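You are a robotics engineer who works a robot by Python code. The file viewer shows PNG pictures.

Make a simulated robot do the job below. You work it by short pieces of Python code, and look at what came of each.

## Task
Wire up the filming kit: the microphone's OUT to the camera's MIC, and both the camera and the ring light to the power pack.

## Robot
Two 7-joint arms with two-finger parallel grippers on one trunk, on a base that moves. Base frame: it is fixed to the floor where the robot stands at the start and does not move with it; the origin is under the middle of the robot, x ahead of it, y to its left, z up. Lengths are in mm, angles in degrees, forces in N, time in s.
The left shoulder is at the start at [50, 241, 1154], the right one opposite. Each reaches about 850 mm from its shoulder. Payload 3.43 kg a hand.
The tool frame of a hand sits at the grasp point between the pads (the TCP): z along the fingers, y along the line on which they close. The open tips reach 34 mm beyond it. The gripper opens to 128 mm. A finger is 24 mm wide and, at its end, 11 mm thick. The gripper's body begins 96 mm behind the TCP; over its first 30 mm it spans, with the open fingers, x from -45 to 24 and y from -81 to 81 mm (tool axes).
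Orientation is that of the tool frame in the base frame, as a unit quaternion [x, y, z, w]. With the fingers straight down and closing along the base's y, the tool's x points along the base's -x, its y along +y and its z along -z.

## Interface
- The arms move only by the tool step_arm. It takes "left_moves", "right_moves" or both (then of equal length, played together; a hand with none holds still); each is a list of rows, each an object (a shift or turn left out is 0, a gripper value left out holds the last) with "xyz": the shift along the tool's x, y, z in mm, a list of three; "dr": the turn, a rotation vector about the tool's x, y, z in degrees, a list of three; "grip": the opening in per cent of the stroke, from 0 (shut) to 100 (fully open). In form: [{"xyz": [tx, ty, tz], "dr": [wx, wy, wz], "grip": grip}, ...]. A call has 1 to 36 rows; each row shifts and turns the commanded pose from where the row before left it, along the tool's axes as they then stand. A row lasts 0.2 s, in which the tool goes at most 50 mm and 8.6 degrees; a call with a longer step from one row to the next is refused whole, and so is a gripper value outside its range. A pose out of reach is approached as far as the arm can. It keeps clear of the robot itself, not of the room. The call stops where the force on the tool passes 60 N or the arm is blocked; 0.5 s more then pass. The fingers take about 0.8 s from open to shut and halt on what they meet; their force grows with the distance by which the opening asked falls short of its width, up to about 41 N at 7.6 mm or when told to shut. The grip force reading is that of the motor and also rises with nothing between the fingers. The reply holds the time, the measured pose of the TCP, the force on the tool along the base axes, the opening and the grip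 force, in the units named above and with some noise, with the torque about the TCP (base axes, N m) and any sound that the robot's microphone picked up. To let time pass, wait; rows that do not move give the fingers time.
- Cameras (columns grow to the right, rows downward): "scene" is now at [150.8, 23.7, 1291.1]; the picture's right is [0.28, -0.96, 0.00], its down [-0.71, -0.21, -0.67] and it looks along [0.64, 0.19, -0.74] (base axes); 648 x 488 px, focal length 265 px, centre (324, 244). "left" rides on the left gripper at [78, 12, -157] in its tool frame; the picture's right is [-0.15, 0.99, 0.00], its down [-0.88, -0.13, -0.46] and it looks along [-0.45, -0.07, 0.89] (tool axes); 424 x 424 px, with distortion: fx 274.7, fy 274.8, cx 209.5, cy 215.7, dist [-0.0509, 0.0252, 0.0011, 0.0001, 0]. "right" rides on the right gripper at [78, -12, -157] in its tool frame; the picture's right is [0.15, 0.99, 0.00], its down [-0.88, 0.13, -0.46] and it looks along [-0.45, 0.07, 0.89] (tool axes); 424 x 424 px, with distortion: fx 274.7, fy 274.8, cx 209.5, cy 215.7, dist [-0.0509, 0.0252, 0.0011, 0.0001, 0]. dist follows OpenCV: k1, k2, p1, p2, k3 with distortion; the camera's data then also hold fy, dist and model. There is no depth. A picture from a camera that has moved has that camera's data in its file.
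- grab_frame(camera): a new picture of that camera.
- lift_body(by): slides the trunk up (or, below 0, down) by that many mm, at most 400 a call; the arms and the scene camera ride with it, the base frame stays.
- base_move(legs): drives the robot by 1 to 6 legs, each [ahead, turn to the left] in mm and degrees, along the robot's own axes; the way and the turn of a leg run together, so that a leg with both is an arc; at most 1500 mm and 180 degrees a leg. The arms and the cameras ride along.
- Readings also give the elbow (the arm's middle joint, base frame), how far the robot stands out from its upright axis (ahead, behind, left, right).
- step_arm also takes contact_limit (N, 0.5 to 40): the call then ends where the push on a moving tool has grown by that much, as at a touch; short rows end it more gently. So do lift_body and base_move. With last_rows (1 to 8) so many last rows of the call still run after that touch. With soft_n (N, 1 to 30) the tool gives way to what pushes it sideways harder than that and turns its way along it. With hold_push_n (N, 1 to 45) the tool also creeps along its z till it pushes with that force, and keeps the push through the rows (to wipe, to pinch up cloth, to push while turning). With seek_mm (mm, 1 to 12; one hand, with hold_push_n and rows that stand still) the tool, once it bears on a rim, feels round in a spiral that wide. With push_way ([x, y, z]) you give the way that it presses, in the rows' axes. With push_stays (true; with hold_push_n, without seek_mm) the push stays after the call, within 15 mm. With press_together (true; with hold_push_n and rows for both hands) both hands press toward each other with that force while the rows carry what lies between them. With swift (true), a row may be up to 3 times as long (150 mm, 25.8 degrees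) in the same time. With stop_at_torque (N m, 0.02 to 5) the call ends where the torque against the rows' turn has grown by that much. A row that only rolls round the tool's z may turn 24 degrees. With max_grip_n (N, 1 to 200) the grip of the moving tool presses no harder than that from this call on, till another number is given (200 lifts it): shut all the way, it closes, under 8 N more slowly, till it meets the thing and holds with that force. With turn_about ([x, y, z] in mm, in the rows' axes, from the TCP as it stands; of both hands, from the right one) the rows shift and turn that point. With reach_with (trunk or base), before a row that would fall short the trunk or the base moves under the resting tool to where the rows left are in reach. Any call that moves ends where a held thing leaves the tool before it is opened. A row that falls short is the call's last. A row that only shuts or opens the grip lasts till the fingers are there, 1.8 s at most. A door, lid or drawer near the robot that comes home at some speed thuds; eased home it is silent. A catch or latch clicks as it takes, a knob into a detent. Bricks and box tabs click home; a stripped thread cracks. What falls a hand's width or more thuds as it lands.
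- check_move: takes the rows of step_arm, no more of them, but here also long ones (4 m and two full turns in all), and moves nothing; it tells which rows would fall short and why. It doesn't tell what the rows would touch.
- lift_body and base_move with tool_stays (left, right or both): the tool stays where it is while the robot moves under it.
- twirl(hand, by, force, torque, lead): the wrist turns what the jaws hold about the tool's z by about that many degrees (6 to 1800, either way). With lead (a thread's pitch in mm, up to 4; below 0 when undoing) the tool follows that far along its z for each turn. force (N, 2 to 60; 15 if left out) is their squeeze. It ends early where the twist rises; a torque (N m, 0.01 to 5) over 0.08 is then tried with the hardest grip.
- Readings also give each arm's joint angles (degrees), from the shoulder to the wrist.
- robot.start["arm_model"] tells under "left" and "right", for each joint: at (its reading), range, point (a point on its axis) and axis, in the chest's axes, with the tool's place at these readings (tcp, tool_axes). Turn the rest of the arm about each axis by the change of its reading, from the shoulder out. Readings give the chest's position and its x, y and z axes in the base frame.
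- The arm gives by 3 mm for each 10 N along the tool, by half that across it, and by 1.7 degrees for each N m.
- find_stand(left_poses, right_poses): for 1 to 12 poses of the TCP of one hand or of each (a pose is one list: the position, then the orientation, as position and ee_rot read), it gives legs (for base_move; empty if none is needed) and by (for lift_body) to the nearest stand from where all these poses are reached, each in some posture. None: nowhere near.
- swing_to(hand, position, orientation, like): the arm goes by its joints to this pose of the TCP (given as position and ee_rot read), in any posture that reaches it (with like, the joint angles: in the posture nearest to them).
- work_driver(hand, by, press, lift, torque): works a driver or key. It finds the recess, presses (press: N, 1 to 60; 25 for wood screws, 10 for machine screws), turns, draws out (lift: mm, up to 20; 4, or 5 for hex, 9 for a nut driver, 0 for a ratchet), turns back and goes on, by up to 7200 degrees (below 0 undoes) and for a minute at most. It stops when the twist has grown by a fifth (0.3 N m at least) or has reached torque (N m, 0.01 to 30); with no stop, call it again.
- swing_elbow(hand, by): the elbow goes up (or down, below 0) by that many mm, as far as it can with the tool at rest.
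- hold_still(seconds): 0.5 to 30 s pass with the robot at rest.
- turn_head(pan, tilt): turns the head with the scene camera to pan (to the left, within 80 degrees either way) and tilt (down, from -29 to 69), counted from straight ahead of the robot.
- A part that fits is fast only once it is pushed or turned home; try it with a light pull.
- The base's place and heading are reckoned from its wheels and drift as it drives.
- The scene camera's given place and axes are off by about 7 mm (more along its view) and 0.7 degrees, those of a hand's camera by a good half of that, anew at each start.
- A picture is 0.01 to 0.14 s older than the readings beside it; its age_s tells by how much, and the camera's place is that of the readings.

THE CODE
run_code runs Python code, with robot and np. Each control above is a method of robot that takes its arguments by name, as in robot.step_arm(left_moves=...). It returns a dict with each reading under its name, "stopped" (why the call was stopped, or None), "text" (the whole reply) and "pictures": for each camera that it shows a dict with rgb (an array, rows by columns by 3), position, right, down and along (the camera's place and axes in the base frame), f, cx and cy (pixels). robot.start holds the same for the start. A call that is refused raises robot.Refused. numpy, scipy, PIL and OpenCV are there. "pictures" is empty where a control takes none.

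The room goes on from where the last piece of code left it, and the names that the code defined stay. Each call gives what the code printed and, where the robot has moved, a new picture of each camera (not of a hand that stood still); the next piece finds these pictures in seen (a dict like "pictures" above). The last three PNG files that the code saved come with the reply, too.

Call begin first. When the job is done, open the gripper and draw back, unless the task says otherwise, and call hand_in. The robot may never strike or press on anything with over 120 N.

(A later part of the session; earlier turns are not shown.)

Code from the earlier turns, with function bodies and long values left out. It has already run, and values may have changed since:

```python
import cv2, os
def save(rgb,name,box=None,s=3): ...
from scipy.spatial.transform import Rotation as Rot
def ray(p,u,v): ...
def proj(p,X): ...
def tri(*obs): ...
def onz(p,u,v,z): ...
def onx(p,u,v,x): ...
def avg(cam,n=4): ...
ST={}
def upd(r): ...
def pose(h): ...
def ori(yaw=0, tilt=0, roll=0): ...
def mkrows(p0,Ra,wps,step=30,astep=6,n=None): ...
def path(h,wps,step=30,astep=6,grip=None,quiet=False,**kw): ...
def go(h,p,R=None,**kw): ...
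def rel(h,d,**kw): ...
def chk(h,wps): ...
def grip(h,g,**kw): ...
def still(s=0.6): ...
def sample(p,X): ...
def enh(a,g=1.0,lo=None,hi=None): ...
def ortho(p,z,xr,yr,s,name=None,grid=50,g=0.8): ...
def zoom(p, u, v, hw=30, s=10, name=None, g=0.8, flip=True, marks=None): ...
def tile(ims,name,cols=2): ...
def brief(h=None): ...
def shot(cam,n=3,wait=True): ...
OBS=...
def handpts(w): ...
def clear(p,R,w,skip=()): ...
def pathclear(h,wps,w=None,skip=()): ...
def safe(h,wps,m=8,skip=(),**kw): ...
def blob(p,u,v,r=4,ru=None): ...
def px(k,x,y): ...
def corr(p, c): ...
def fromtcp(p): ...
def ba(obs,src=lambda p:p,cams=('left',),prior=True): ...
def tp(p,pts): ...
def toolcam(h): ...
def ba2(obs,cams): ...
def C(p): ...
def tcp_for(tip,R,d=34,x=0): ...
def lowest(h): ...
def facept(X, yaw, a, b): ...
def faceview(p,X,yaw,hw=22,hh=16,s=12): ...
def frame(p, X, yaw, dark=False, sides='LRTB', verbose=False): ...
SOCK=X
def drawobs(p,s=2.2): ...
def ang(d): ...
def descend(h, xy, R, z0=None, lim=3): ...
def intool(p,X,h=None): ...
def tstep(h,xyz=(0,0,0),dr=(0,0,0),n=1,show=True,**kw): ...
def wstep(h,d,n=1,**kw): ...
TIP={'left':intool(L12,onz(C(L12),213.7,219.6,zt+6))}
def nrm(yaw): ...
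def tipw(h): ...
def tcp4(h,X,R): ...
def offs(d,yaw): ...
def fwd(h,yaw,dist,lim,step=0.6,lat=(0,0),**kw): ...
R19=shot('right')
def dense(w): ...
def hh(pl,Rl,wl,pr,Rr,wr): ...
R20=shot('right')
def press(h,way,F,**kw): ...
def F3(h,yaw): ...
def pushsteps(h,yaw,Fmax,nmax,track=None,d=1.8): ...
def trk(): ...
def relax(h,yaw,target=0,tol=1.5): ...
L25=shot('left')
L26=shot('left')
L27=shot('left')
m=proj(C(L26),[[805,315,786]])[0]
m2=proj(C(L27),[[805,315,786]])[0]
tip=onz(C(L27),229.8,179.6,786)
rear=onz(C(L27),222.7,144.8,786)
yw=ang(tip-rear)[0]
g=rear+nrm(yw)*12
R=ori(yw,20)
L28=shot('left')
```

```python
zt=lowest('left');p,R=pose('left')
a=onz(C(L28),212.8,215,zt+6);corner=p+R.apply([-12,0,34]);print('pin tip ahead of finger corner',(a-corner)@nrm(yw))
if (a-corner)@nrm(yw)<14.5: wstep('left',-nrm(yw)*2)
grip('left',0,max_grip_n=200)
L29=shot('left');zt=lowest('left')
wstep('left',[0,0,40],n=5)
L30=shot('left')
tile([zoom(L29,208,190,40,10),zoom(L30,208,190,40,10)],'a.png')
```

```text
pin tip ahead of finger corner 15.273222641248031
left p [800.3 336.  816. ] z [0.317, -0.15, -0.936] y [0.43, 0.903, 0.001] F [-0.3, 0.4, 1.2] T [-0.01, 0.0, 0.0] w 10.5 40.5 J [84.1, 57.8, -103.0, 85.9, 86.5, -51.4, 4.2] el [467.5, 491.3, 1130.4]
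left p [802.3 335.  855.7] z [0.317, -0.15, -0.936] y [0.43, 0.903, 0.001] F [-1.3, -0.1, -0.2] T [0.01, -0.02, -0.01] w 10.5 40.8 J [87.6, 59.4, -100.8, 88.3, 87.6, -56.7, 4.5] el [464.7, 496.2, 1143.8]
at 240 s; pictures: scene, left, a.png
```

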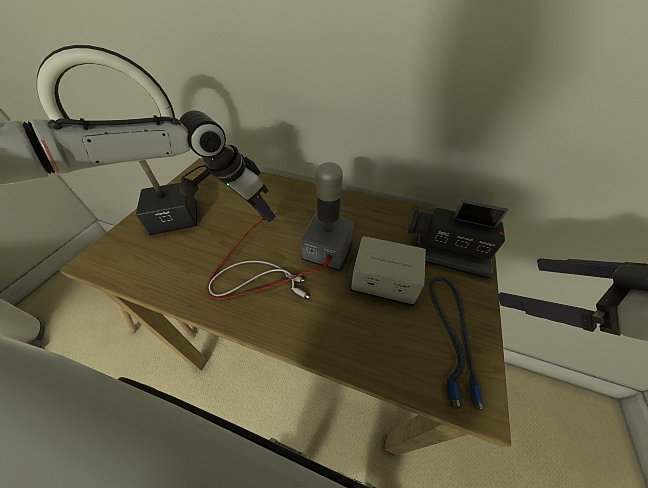

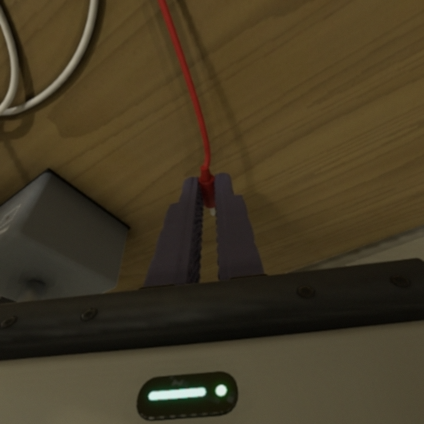

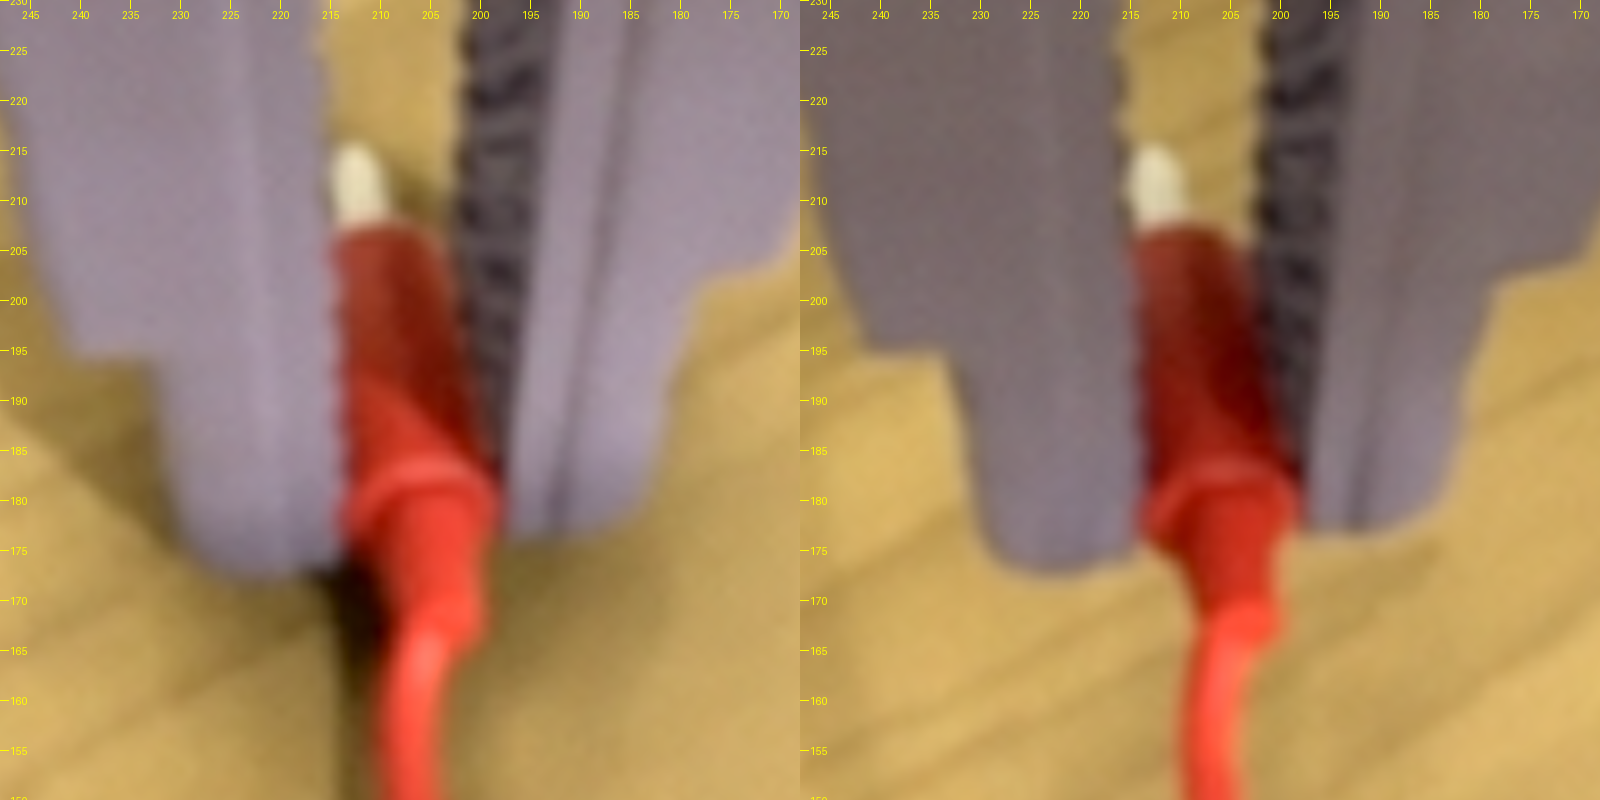

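```python
TIP['left']=intool(L29,onz(C(L29),212.7,214.6,zt+6));print(TIP)
safe('left',[([770,350,980],ori(-25,20)),([690,340,1100],ori(-20,22))],step=15)
r=upd(robot.turn_head(pan=10,tilt=48))
```

```text
{'left': array([-25. ,  -0.2,  41.5])}
left p [ 691.3  340.7 1101.2] z [0.344, -0.129, -0.93] y [0.345, 0.939, -0.002] F [0.0, -0.5, -0.2] T [0.02, -0.01, 0.05] w 10.5 41.3 J [116.2, 73.4, -88.8, 109.2, 99.8, -91.6, 17.8] el [384.3, 531.2, 1200.8]
at 245 s; pictures: scene, left
```

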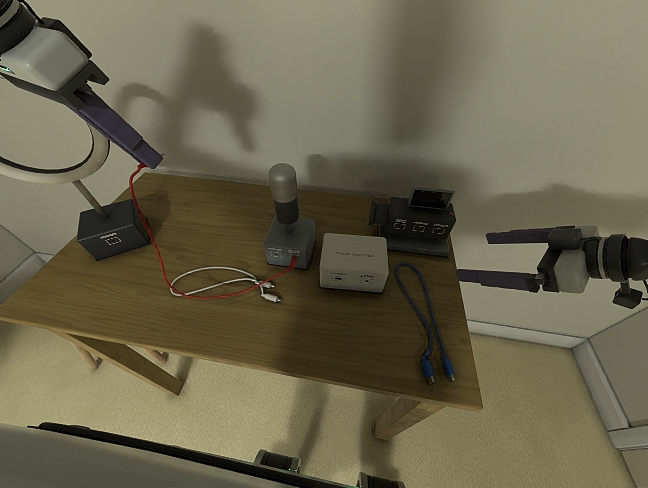

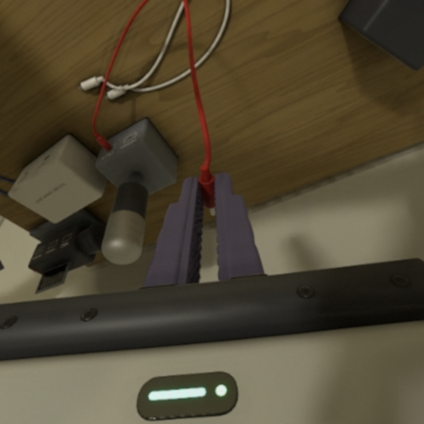

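```python
safe('left',[([660,200,1130],ori(-15,28)),([680,30,1090],ori(-10,28)),([750,-50,980],ori(-5,22))],step=15)
```

```text
left p [751.1 -49.  978.6] z [0.38, -0.032, -0.925] y [0.085, 0.996, 0.001] F [0.7, -0.8, -0.4] T [0.01, -0.01, 0.02] w 10.5 40.8 J [103.8, 5.6, -98.8, 87.0, 82.2, -78.3, 78.4] el [589.3, 250.0, 1225.8]
at 252 s; pictures: scene, left
```

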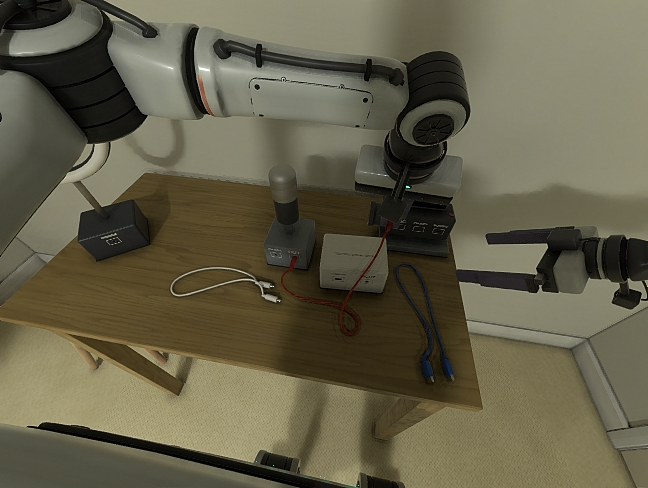

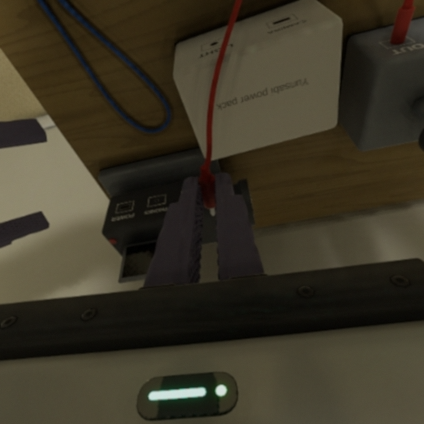

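```python
def orl(yaw,tilt,lean): return Rot.from_euler('z',yaw,degrees=True)*Rot.from_euler('x',lean,degrees=True)*ori(0,tilt)
R=orl(0,20,-22)
safe('left',[(tcp4('left',SOCK['cm']+[-35,-5,50],R),R),(tcp4('left',SOCK['cm']+[-15,0,0],R),R)],step=8,astep=3)
print(hh(*pose('left'),10,*pose('right'),128))
L31=shot('left');R31=shot('right',wait=False)
m=proj(C(R31),[SOCK['cm'],tipw('left')])
tile([zoom(L31,213,215,30,13,marks=proj(C(L31),[SOCK['cm'],SOCK['cp'],tipw('left')])),zoom(R31,*m[1],30,13,marks=m)],'a.png')
```

```text
Traceback (most recent call last):
  File "code66", line 4, in <module>
    safe('left',[(tcp4('left',SOCK['cm']+[-35,-5,50],R),R),(tcp4('left',SOCK['cm']+[-15,0,0],R),R)],step=8,astep=3)
    ~~~~^^^^^^^^^^^^^^^^^^^^^^^^^^^^^^^^^^^^^^^^^^^^^^^^^^^^^^^^^^^^^^^^^^^^^^^^^^^^^^^^^^^^^^^^^^^^^^^^^^^^^^^^^^^
  File "code19", line 41, in safe
    if min(c.values())<m: raise Exception(f'too near {c}')
                          ^^^^^^^^^^^^^^^^^^^^^^^^^^^^^^^^
Exception: too near {'pack': 1.7, 'cambody': 28.7, 'camplate': 41.4}
at 252 s; pictures: none, as the robot has not moved
```

```python
print(onz(C(R20),239,148,854),onz(C(R19),163,181,854),onz(C(R19),270,134,854),onz(C(R19),14,23,854))
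R=orl(0,20,-8)
safe('left',[(tcp4('left',SOCK['cm']+[-30,-5,50],R),R),(tcp4('left',SOCK['cm']+[-14,0,0],R),R)],step=8,astep=3,m=5)
print(hh(*pose('left'),10,*pose('right'),128))
L31=shot('left');R31=shot('right',wait=False)
m=proj(C(R31),[SOCK['cm'],tipw('left')])
tile([zoom(L31,213,215,30,13,marks=proj(C(L31),[SOCK['cm'],SOCK['cp'],tipw('left')])),zoom(R31,*m[1],30,13,marks=m)],'a.png')
```

```text
[796.7  84.1 854. ] [798.6  80.3 854. ] [701.7  73.3 854. ] [804.4 -54.3 854. ]
left p [808.1 -85.9 875.5] z [0.34, -0.128, -0.932] y [-0.006, 0.99, -0.139] F [-0.8, -1.0, -0.5] T [0.03, 0.04, 0.01] w 10.5 40.8 J [90.7, -2.1, -103.0, 65.9, 78.9, -64.4, 74.6] el [597.5, 208.9, 1150.3]
102.16822148881752
at 257 s; pictures: scene, left, a.png
```

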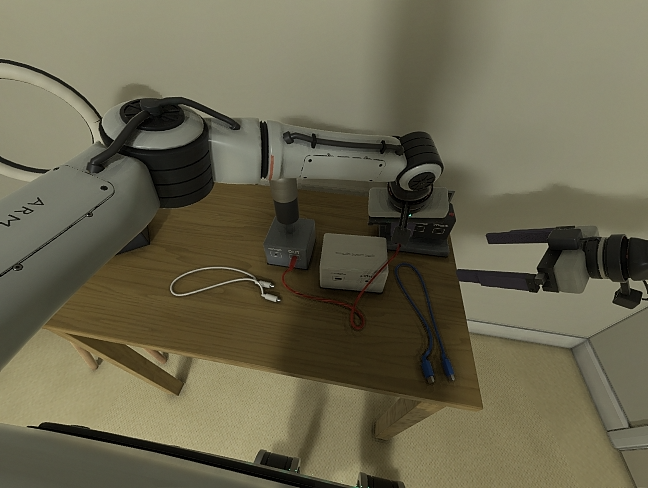

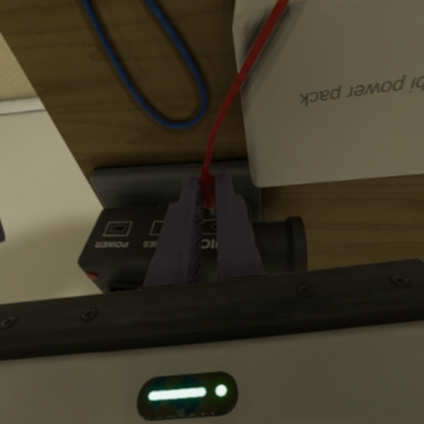

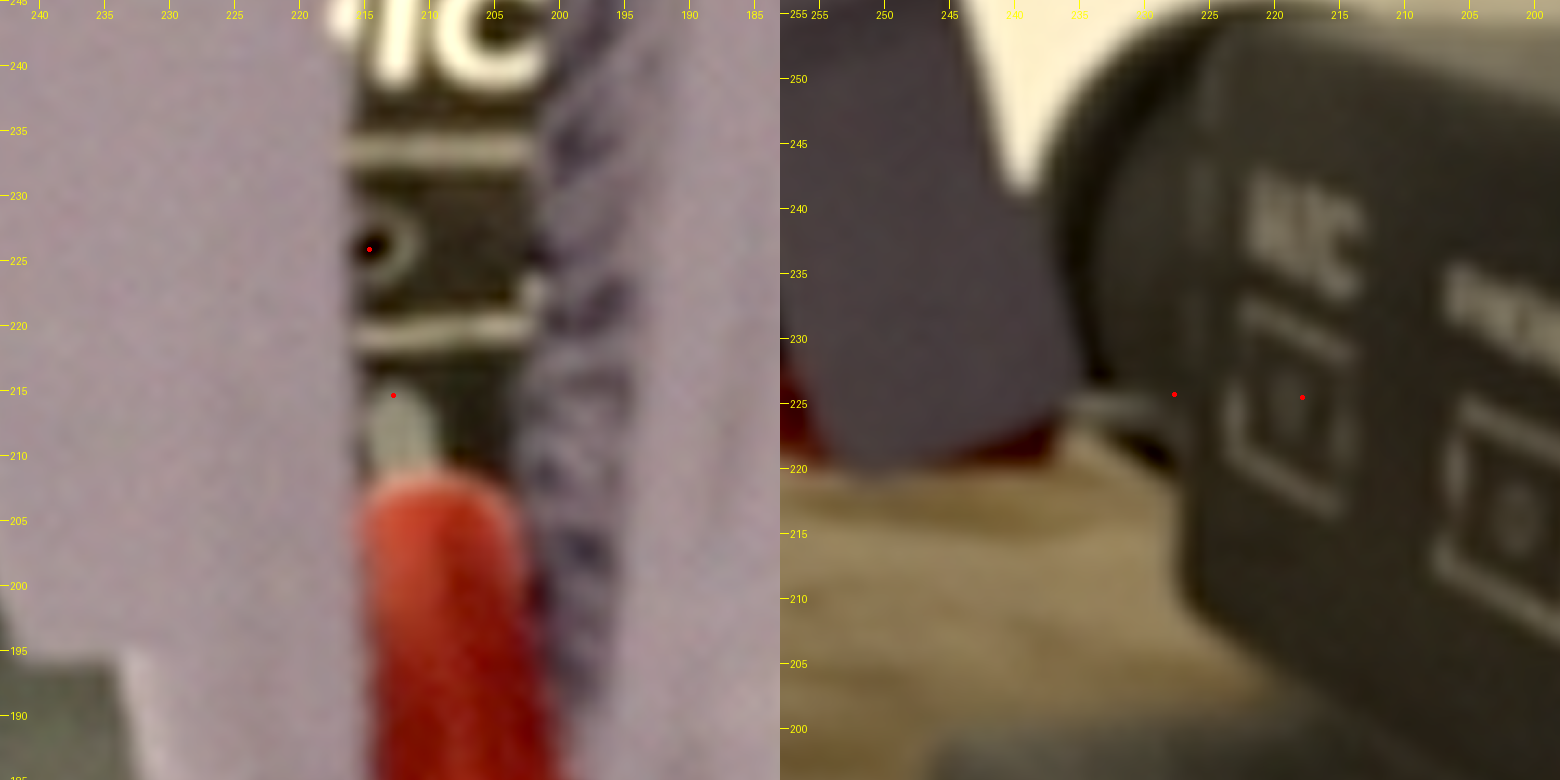

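```python
OBS['pack']=((698,-62,700),(808,80,855))
H=tri((C(L31),214.5,226.2),(C(R31),218.8,224.7));T=tri((C(L31),212.7,214.8),(C(R31),228.5,225.0));print(H,T,offs(H[0]-T[0],0),tipw('left'))
d=H[0]-T[0]-nrm(0)*4
wstep('left',d,n=3,contact_limit=4)
L32=shot('left');R32=shot('right',wait=False)
tile([zoom(L32,213,215,20,20),zoom(R32,222,225,20,20)],'a.png')
```

```text
(array([859.5, -90.3, 845. ]), array([1., 1.])) (array([844.9, -90.1, 845.4]), array([0.8, 0.8])) [14.6 -0.2 -0.4] [845.5 -90.3 845.8]
left p [818.1 -85.8 876.3] z [0.342, -0.131, -0.931] y [0.0, 0.99, -0.14] F [-0.4, -0.4, 0.1] T [0.01, 0.03, -0.01] w 10.5 40.6 J [90.1, -3.0, -102.5, 62.4, 79.4, -64.3, 71.9] el [595.9, 203.5, 1149.8]
at 258 s; pictures: scene, left, a.png
```

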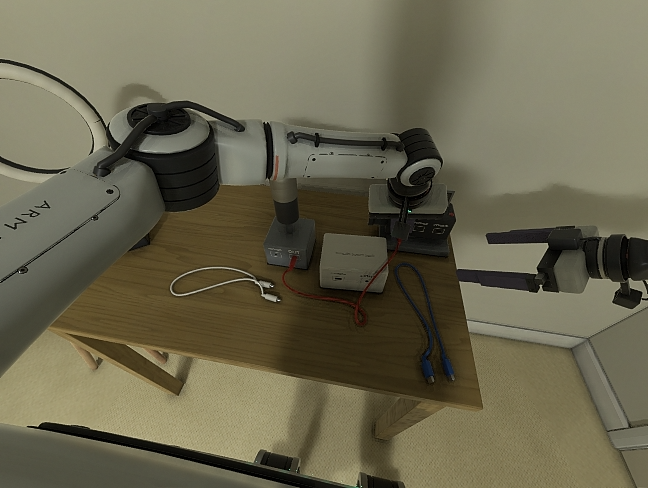

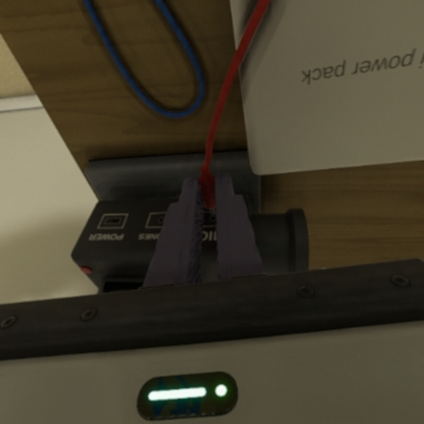

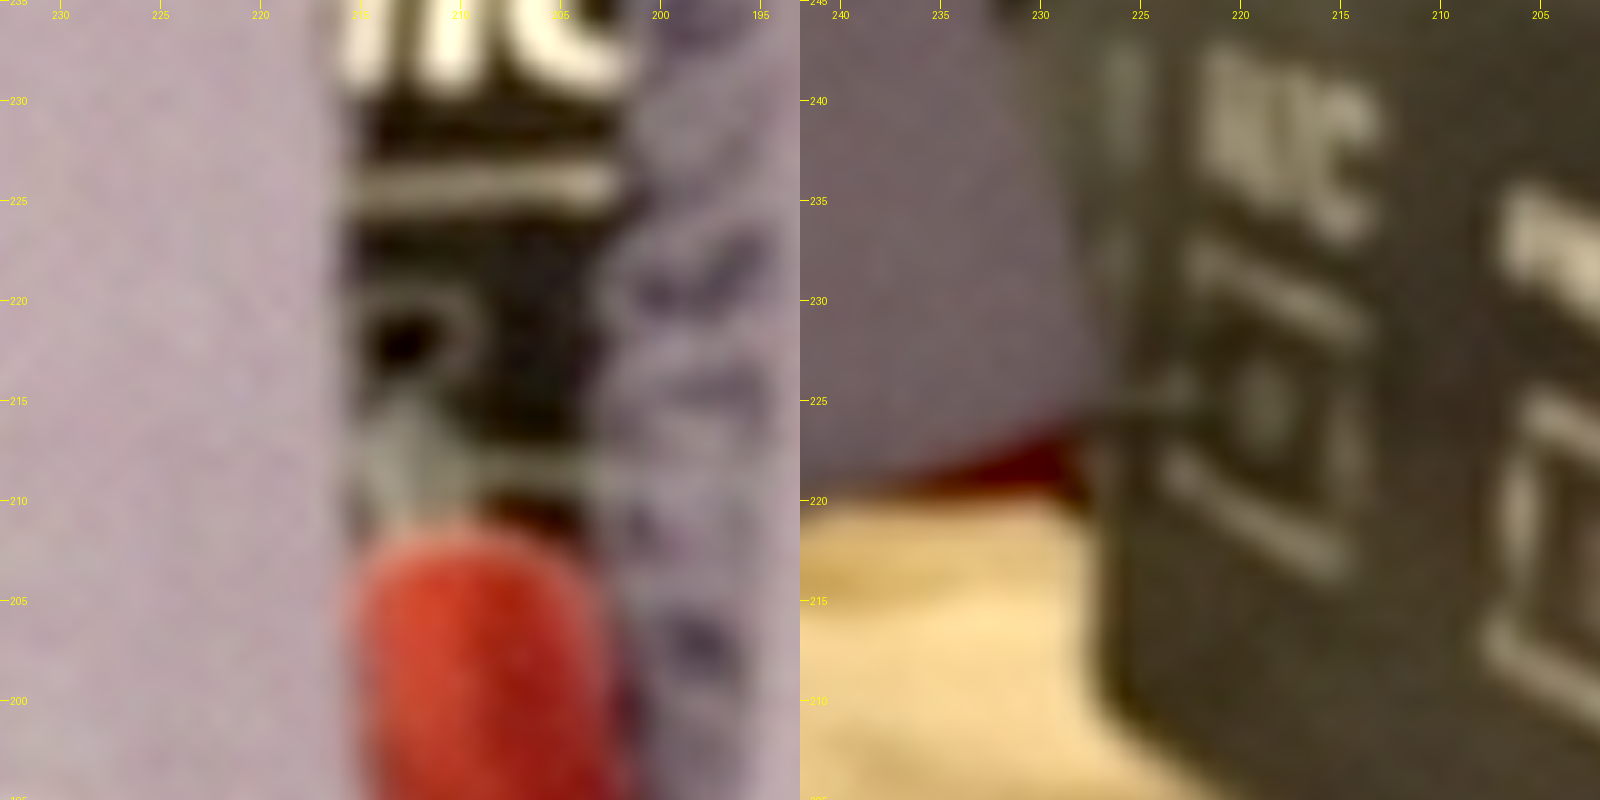

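```python
fwd('left',0,14,5,lat=(-0.3,0))
L33=shot('left');R33=shot('right',wait=False)
tile([zoom(L33,210,195,40,10),zoom(R33,222,225,20,20)],'a.png')
```

```text
tip [860.6 -90.  845.7] F(n,l,u) [0.1 0.2 0.7] T [0.04, 0.01, 0.05] w 10.5 ["stopped in row 16 (left hand): the force on the tool changed by as much as was asked; the commanded pose now lies on the row's line, as far along as the tool got"]
at 263 s; pictures: scene, left, a.png
```

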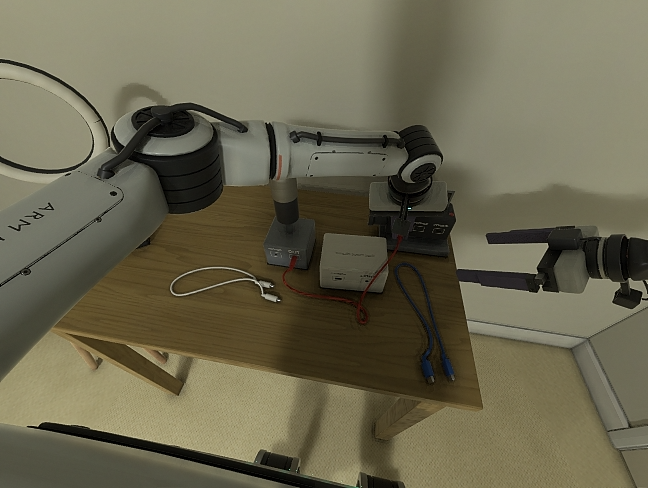

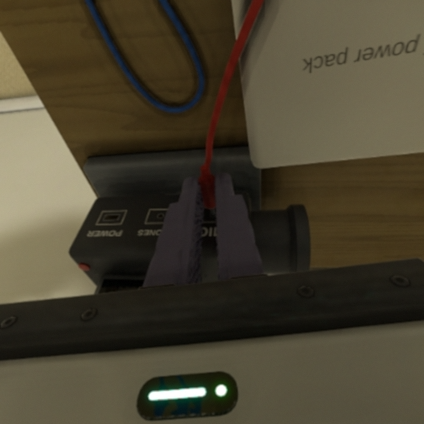

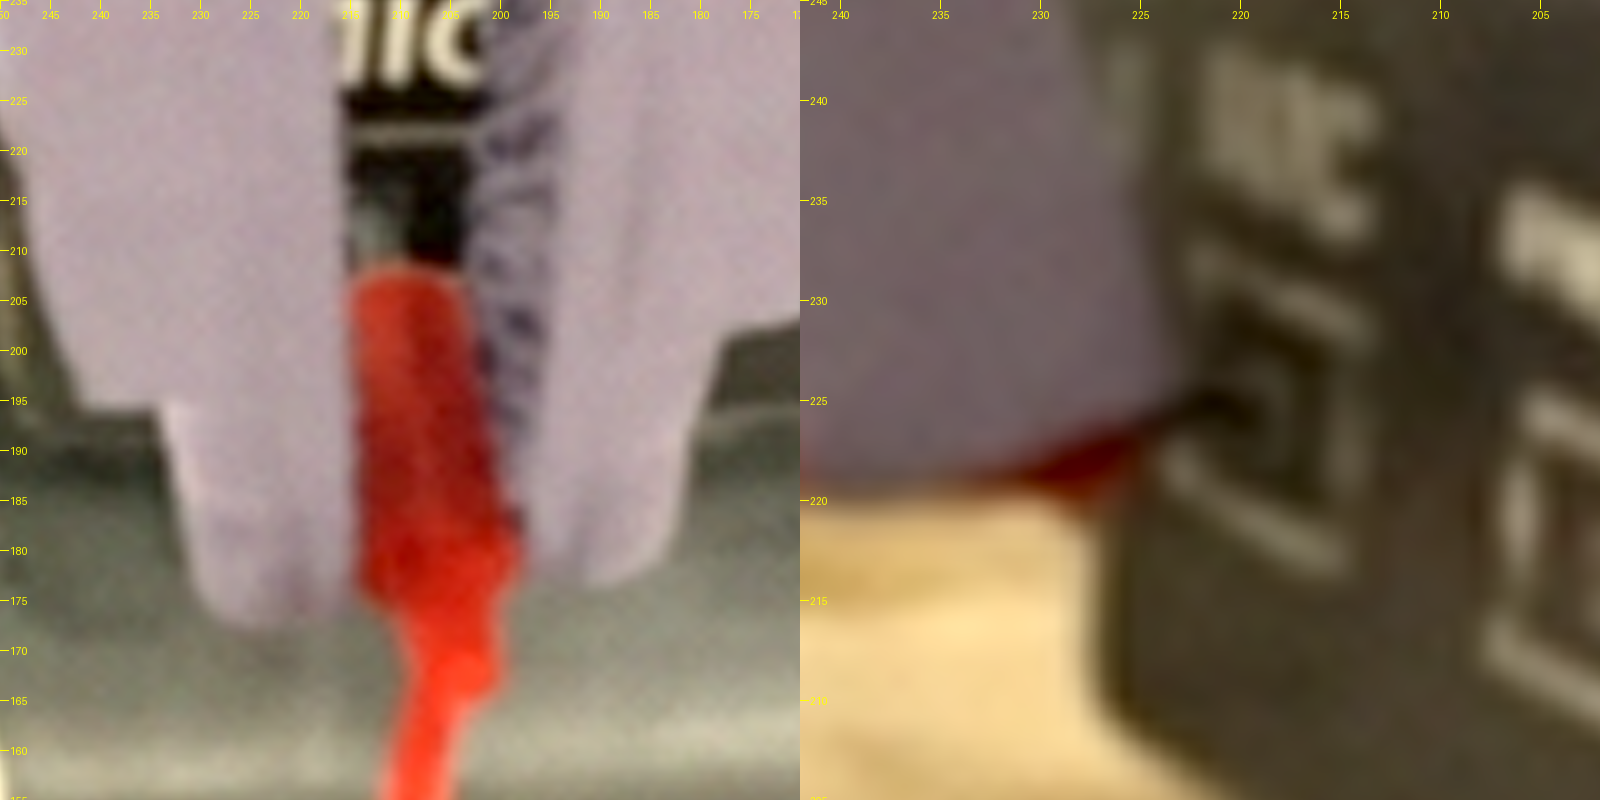

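```python
def trk():
    p=shot('left',2,wait=False);g=p['rgb'].mean(2)[205:226,206:213].mean(1);i=int(np.argmax(g[6:]))+6
    w=np.clip(g[i-2:i+3]-g[i-2:i+3].min(),0,None);return 205+i-2+(w*np.arange(len(w))).sum()/w.sum()
pushsteps('left',0,6.5,5,trk,d=1.5)
L34=shot('left');R34=shot('right',wait=False)
tile([zoom(L34,210,195,40,10),zoom(R34,222,225,20,20)],'a.png')
```

```text
tip [861.  -90.  845.8] F(n,l,u) [-4.   1.   1.7] T [0.02, 0.04, -0.01] w 10.5 []
    221.03021978021977
tip [863.2 -90.9 846.3] F(n,l,u) [-1.6  0.3  1.7] T [-0.03, 0.02, 0.02] w 10.5 []
    218.85148514851485
tip [864.  -91.6 846.2] F(n,l,u) [-3.5  2.   1.5] T [0.03, 0.05, -0.01] w 10.5 []
    224.63451086956522
tip [866.4 -90.4 846.3] F(n,l,u) [-2.9  0.4  1.3] T [0.03, 0.0, -0.03] w 10.5 []
    224.61379310344827
tip [866.9 -90.4 846.4] F(n,l,u) [-4.   1.1  2.6] T [0.02, 0.08, 0.0] w 10.5 []
    224.53225806451613
at 270 s; pictures: scene, left, a.png
```

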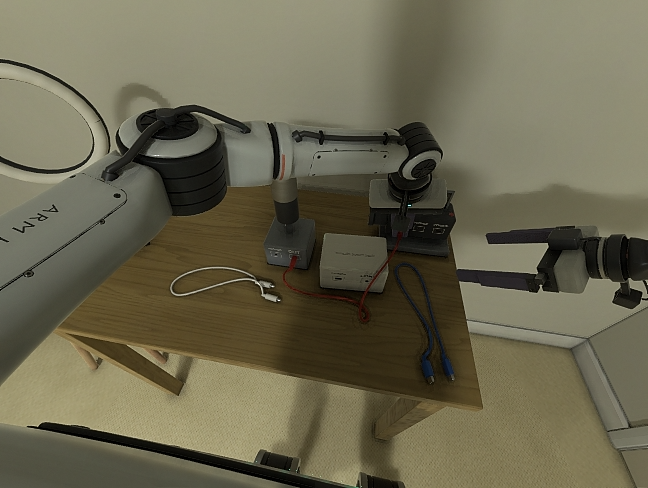

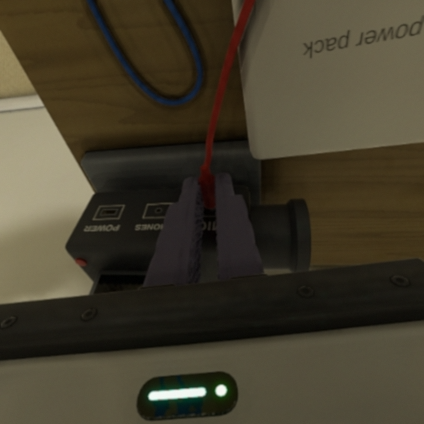

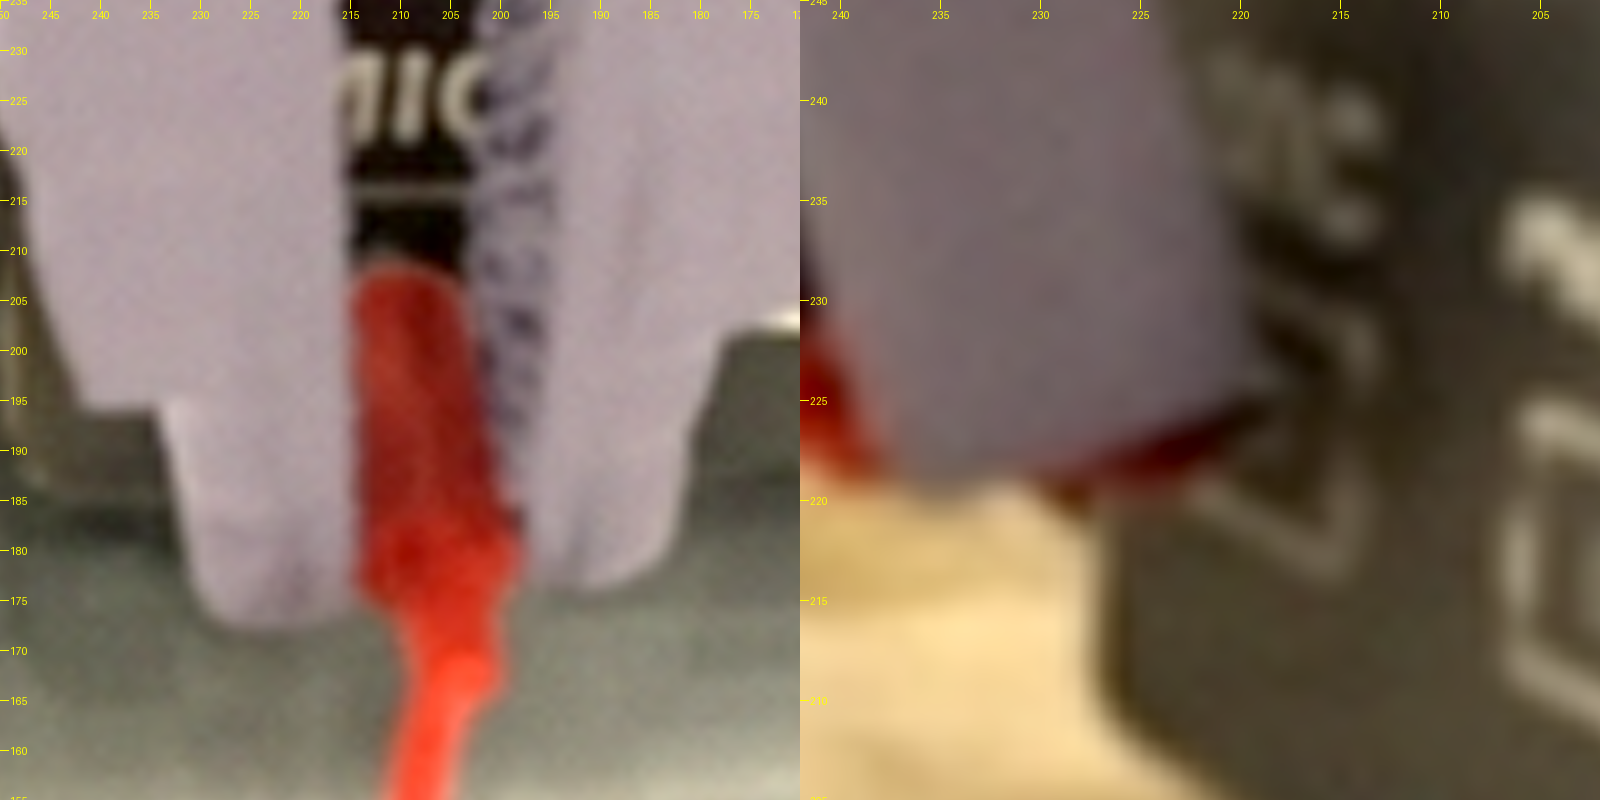

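```python
def shift(p,q,u,v,hw=14):
    a=p['rgb'].mean(2).astype(np.float32);b=q['rgb'].mean(2).astype(np.float32)
    t=a[v-hw:v+hw,u-hw:u+hw];s=b[v-hw-12:v+hw+12,u-hw-12:u+hw+12]
    t=cv2.resize(t,None,fx=5,fy=5,interpolation=cv2.INTER_CUBIC);s=cv2.resize(s,None,fx=5,fy=5,interpolation=cv2.INTER_CUBIC)
    r=cv2.matchTemplate(s,t,cv2.TM_CCOEFF_NORMED);_,mx,_,l=cv2.minMaxLoc(r);return np.array(l)/5-12
def pushwatch(h,yaw,Fmax,nmax,cam,ref,uv,maxshift=1.2,d=1.6):
    snapped=False
    for i in range(nmax):
        F=F3(h,yaw);lat=np.clip(F[1:]*0.1,-0.6,0.6)*(np.abs(F[1:])>1.5)
        r=fwd(h,yaw,d,None,step=0.6,lat=lat);snapped|=('heard' in r['text'] or 'heard' in ST['text'])
        s=shift(ref,shot(cam,2,wait=False),*uv);print('   shift',s)
        if -F3(h,yaw)[0]>Fmax or r['stopped'] or np.linalg.norm(s)>maxshift: break
    return snapped
print(pushwatch('left',0,18,12,'right',R34,(185,208)))
L35=shot('left');R35=shot('right',wait=False)
tile([zoom(L35,210,195,40,10),zoom(R35,222,225,20,20)],'a.png')
```

```text
tip [867.9 -90.5 846.3] F(n,l,u) [-5.   1.1  1.8] T [0.05, 0.09, 0.03] w 10.5 []
   shift [0. 0.]
tip [867.7 -89.9 846.5] F(n,l,u) [-6.3  0.7  0.9] T [0.04, 0.15, 0.03] w 10.5 []
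   shift [ 0.  -0.2]
tip [868.  -90.9 847. ] F(n,l,u) [-10.4   1.4   2.5] T [0.03, 0.2, 0.02] w 10.5 []
   shift [-0.2 -0.4]
tip [868.5 -91.3 845.8] F(n,l,u) [-11.1  -0.1   1.8] T [0.04, 0.24, -0.02] w 10.5 []
   shift [-0.2 -0.4]
tip [872.2 -89.6 844.6] F(n,l,u) [-9.3  1.2 -0.2] T [0.03, 0.23, -0.04] w 10.5 []
   shift [ 0.  -0.2]
tip [872.9 -90.8 845.6] F(n,l,u) [-9.7  1.6  0.1] T [0.06, 0.25, 0.04] w 10.5 ['heard: snap']
   shift [-0.2 -0.2]
tip [873.  -90.8 845.6] F(n,l,u) [-10.8   1.5   0.5] T [0.05, 0.27, 0.04] w 10.5 []
   shift [-0.2 -0.4]
tip [873.1 -90.8 845.5] F(n,l,u) [-15.6   3.7   3.8] T [0.11, 0.31, 0.06] w 10.5 []
   shift [-0.6 -0.6]
tip [874.9 -91.2 845.9] F(n,l,u) [-13.1   4.1  -0.3] T [0.1, 0.34, 0.02] w 10.5 []
   shift [-0.8 -0.4]
tip [878.2 -90.6 845.5] F(n,l,u) [-15.9   3.5   1.3] T [0.12, 0.35, 0.05] w 10.5 []
   shift [-1.  -0.2]
tip [878.4 -89.8 844.9] F(n,l,u) [-16.4   3.5   2.1] T [0.13, 0.33, -0.02] w 10.5 []
   shift [-1.2 -0.2]
True
at 284 s; pictures: scene, left, a.png
```

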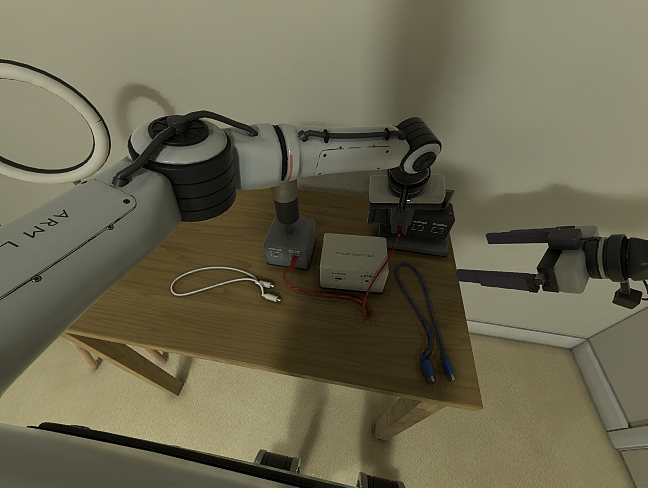

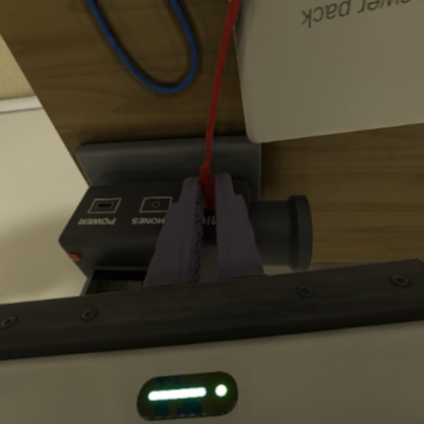

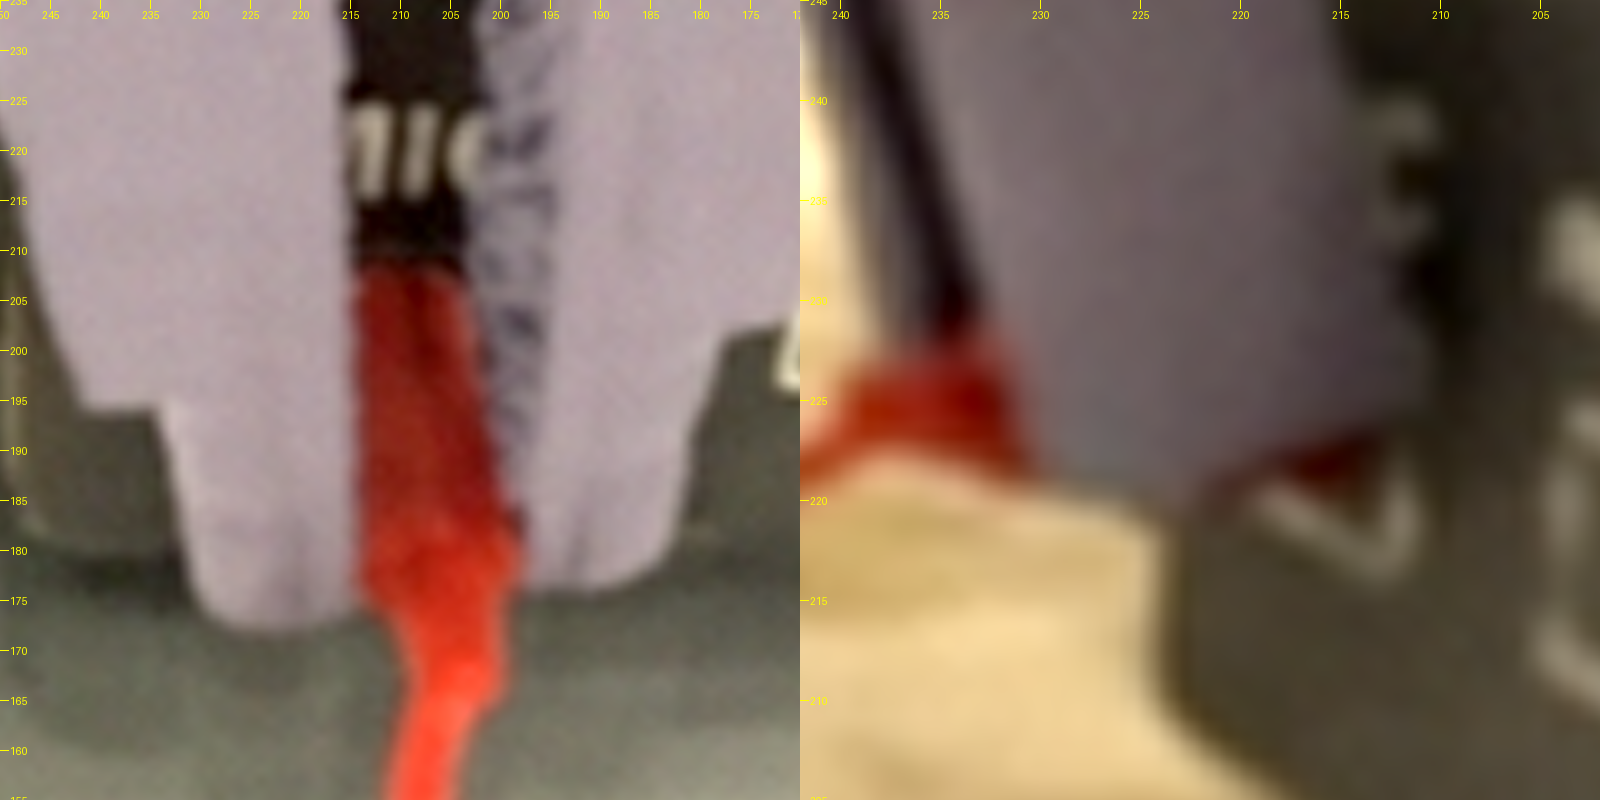

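```python
relax('left',0,0)
grip('left',22)
wstep('left',[-12,0,45],n=6)
L36=shot('left');R36=shot('right',wait=False)
safe('left',[([720,0,980],ori(0,22)),([620,150,980],ori(-10,22))],grip=70)
L37=shot('left')
tile([zoom(L36,208,170,40,10),zoom(R36,222,225,40,10)],'a.png')
S5=shot('scene');zoom(S5,330,300,130,4.5,'b.png',flip=False)
```

```text
tip [878.6 -89.8 845.1] F(n,l,u) [-8.2  0.5  0.5] T [0.01, 0.21, -0.05] w 10.5 []
tip [878.5 -89.6 845. ] F(n,l,u) [-2.7 -0.4 -0.4] T [0.01, 0.08, -0.05] w 10.5 []
tip [878.3 -89.5 845.6] F(n,l,u) [ 1.8 -2.8 -1.6] T [-0.07, -0.01, -0.07] w 10.5 []
tip [878.3 -89.4 845.5] F(n,l,u) [-0.5 -0.4 -0.1] T [-0.01, 0.0, -0.07] w 10.5 []
left p [840.9 -84.8 875.8] z [0.338, -0.132, -0.932] y [0.002, 0.99, -0.139] F [0.4, -0.2, 1.3] T [-0.01, -0.02, 0.01] w 28.3 0.0 J [88.5, -5.1, -100.5, 54.5, 80.4, -64.4, 65.4] el [595.0, 191.4, 1141.1]
left p [827.8 -83.8 921.2] z [0.338, -0.134, -0.932] y [0.002, 0.99, -0.141] F [0.9, -0.5, 0.6] T [0.01, -0.01, -0.05] w 28.3 0.1 J [94.5, -2.9, -99.8, 60.7, 83.8, -68.0, 68.0] el [597.0, 204.1, 1168.7]
left p [619.9 148.9 980.4] z [0.373, -0.064, -0.926] y [0.17, 0.985, 0.001] F [-0.8, -0.6, 0.4] T [0.01, -0.01, 0.02] w 89.5 0.0 J [110.8, 49.0, -100.8, 137.1, 81.0, -79.1, 79.8] el [491.1, 461.0, 1227.2]
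at 296 s; pictures: scene, left, a.png, b.png
```

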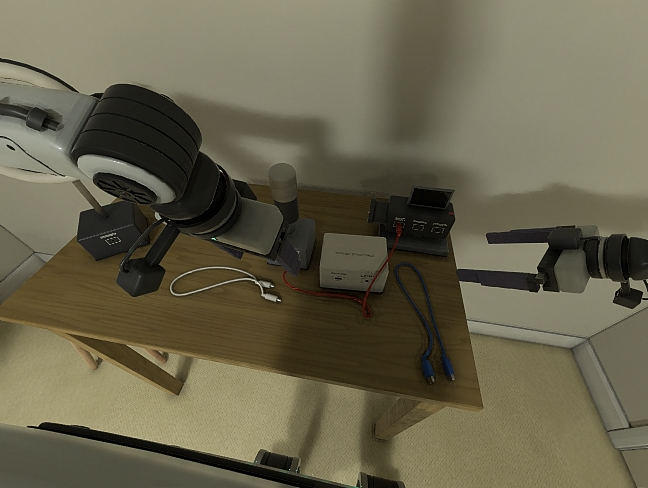

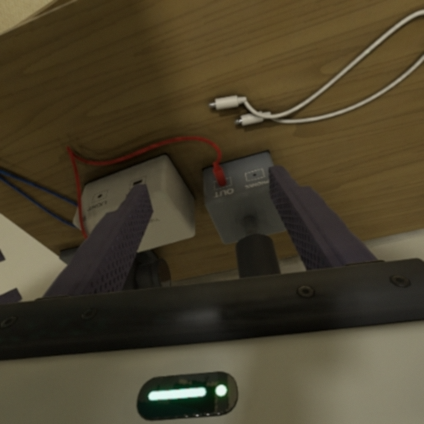

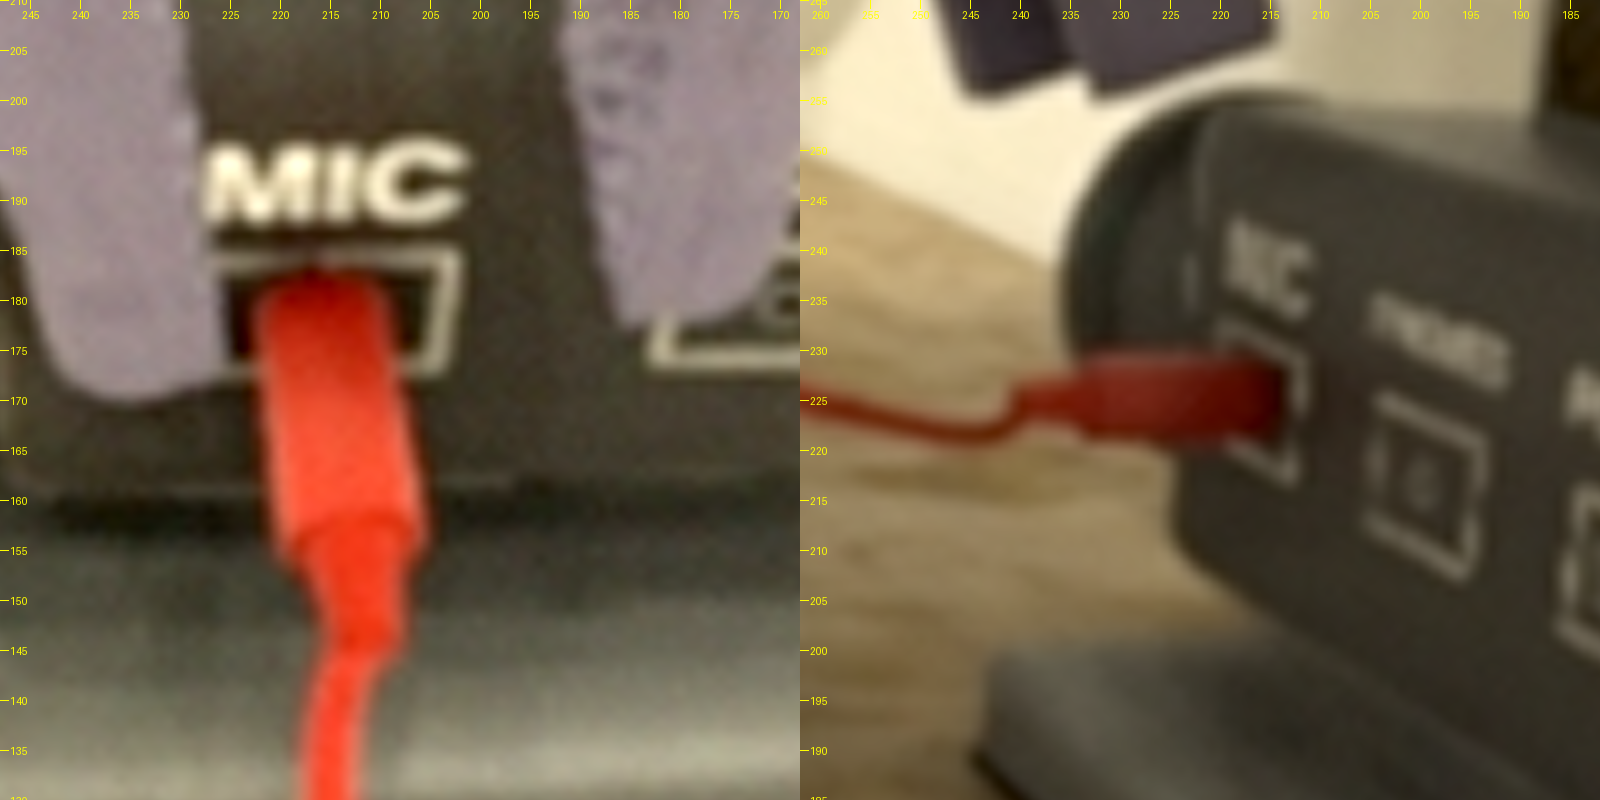

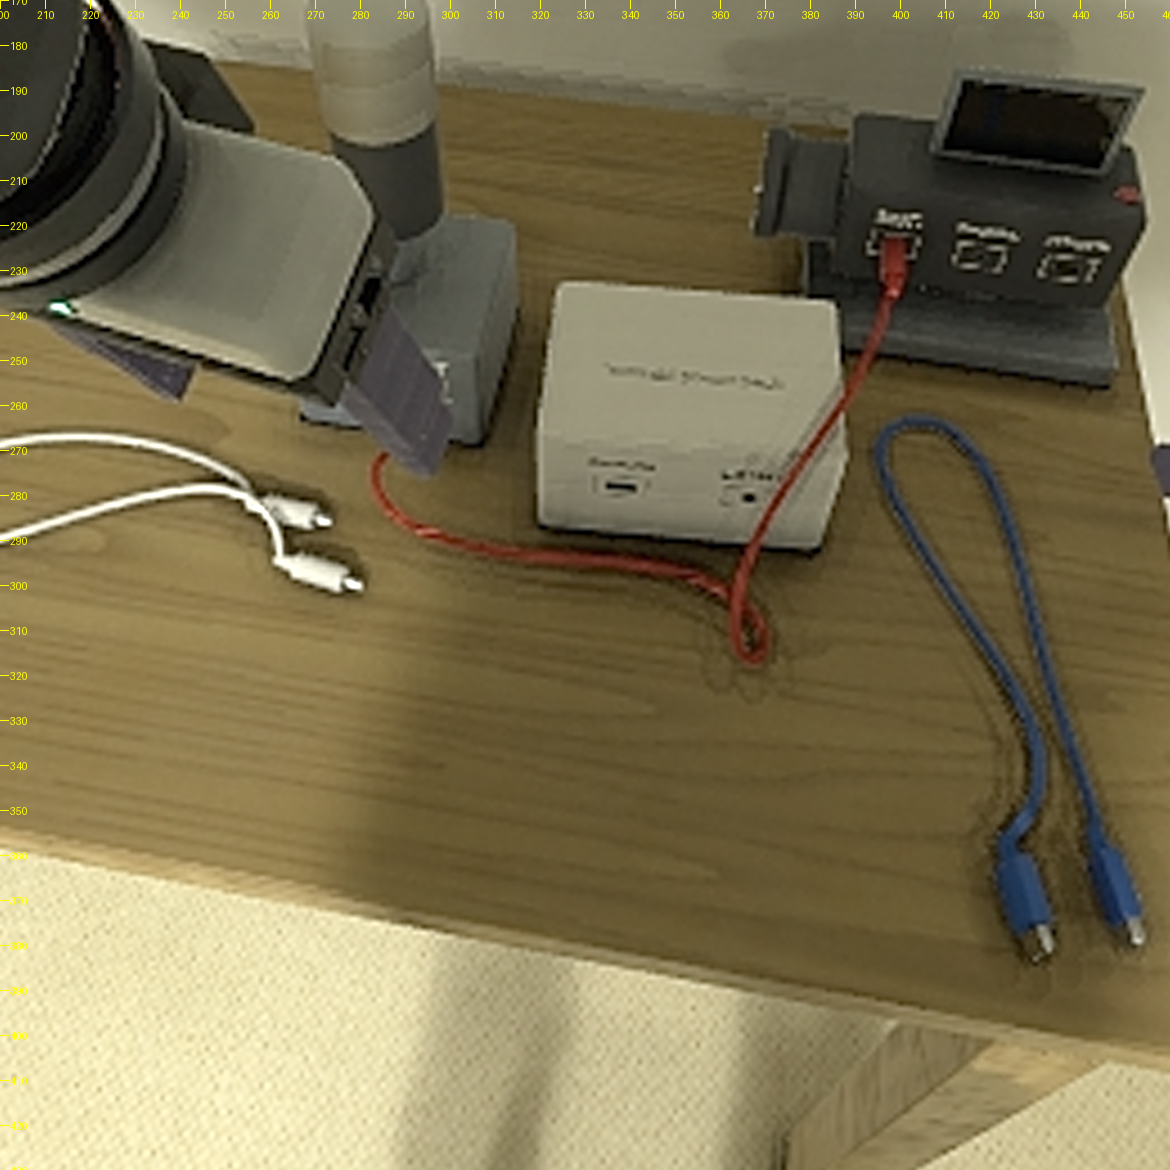

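```python
OBS.update({'camplate':((836,-217,700),(950,-55,800)),'cambody':((859,-205,700),(930,-10,886)),'redplug1':((705,128,815),(745,148,833)),'redplug2':((825,-100,836),(866,-80,854))})
safe('left',[([620,280,980],ori(-10,22))])
r=upd(robot.lift_body(by=65));print(ST['trunk travel left (down, up)']);brief()
wps=[([680,-240,920],ori(25,45)),([625,-160,850],ori(5,45))]
chk('right',wps)
```

```text
left p [619.6 280.5 979.1] z [0.371, -0.066, -0.926] y [0.173, 0.985, -0.001] F [-0.7, -0.5, 1.0] T [0.02, 0.03, 0.0] w 89.5 0.1 J [110.3, 79.8, -100.5, 138.1, 82.8, -79.0, 49.6] el [358.8, 540.4, 1174.3]
[-390.0, 11.0]
left p [ 619.5  281.  1043.2] z [0.369, -0.063, -0.927] y [0.17, 0.985, 0.001] F [0.0, -0.1, 0.7] T [0.01, -0.04, 0.01] w 89.5 0.1 J [112.4, 79.6, -103.3, 138.1, 82.5, -78.4, 49.9] el [361.3, 540.5, 1243.7]
right p [ 768.4 -259.8  945. ] z [0.438, 0.623, -0.648] y [-0.817, 0.577, 0.002] F [0.8, 0.4, 0.4] T [-0.02, 0.03, 0.04] w 128.2 0.1 J [85.9, 69.6, -106.9, 97.7, 127.6, -29.9, -55.4] el [409.1, -526.2, 1205.0]
every row is in reach
at 299 s; pictures: scene, right, left
```

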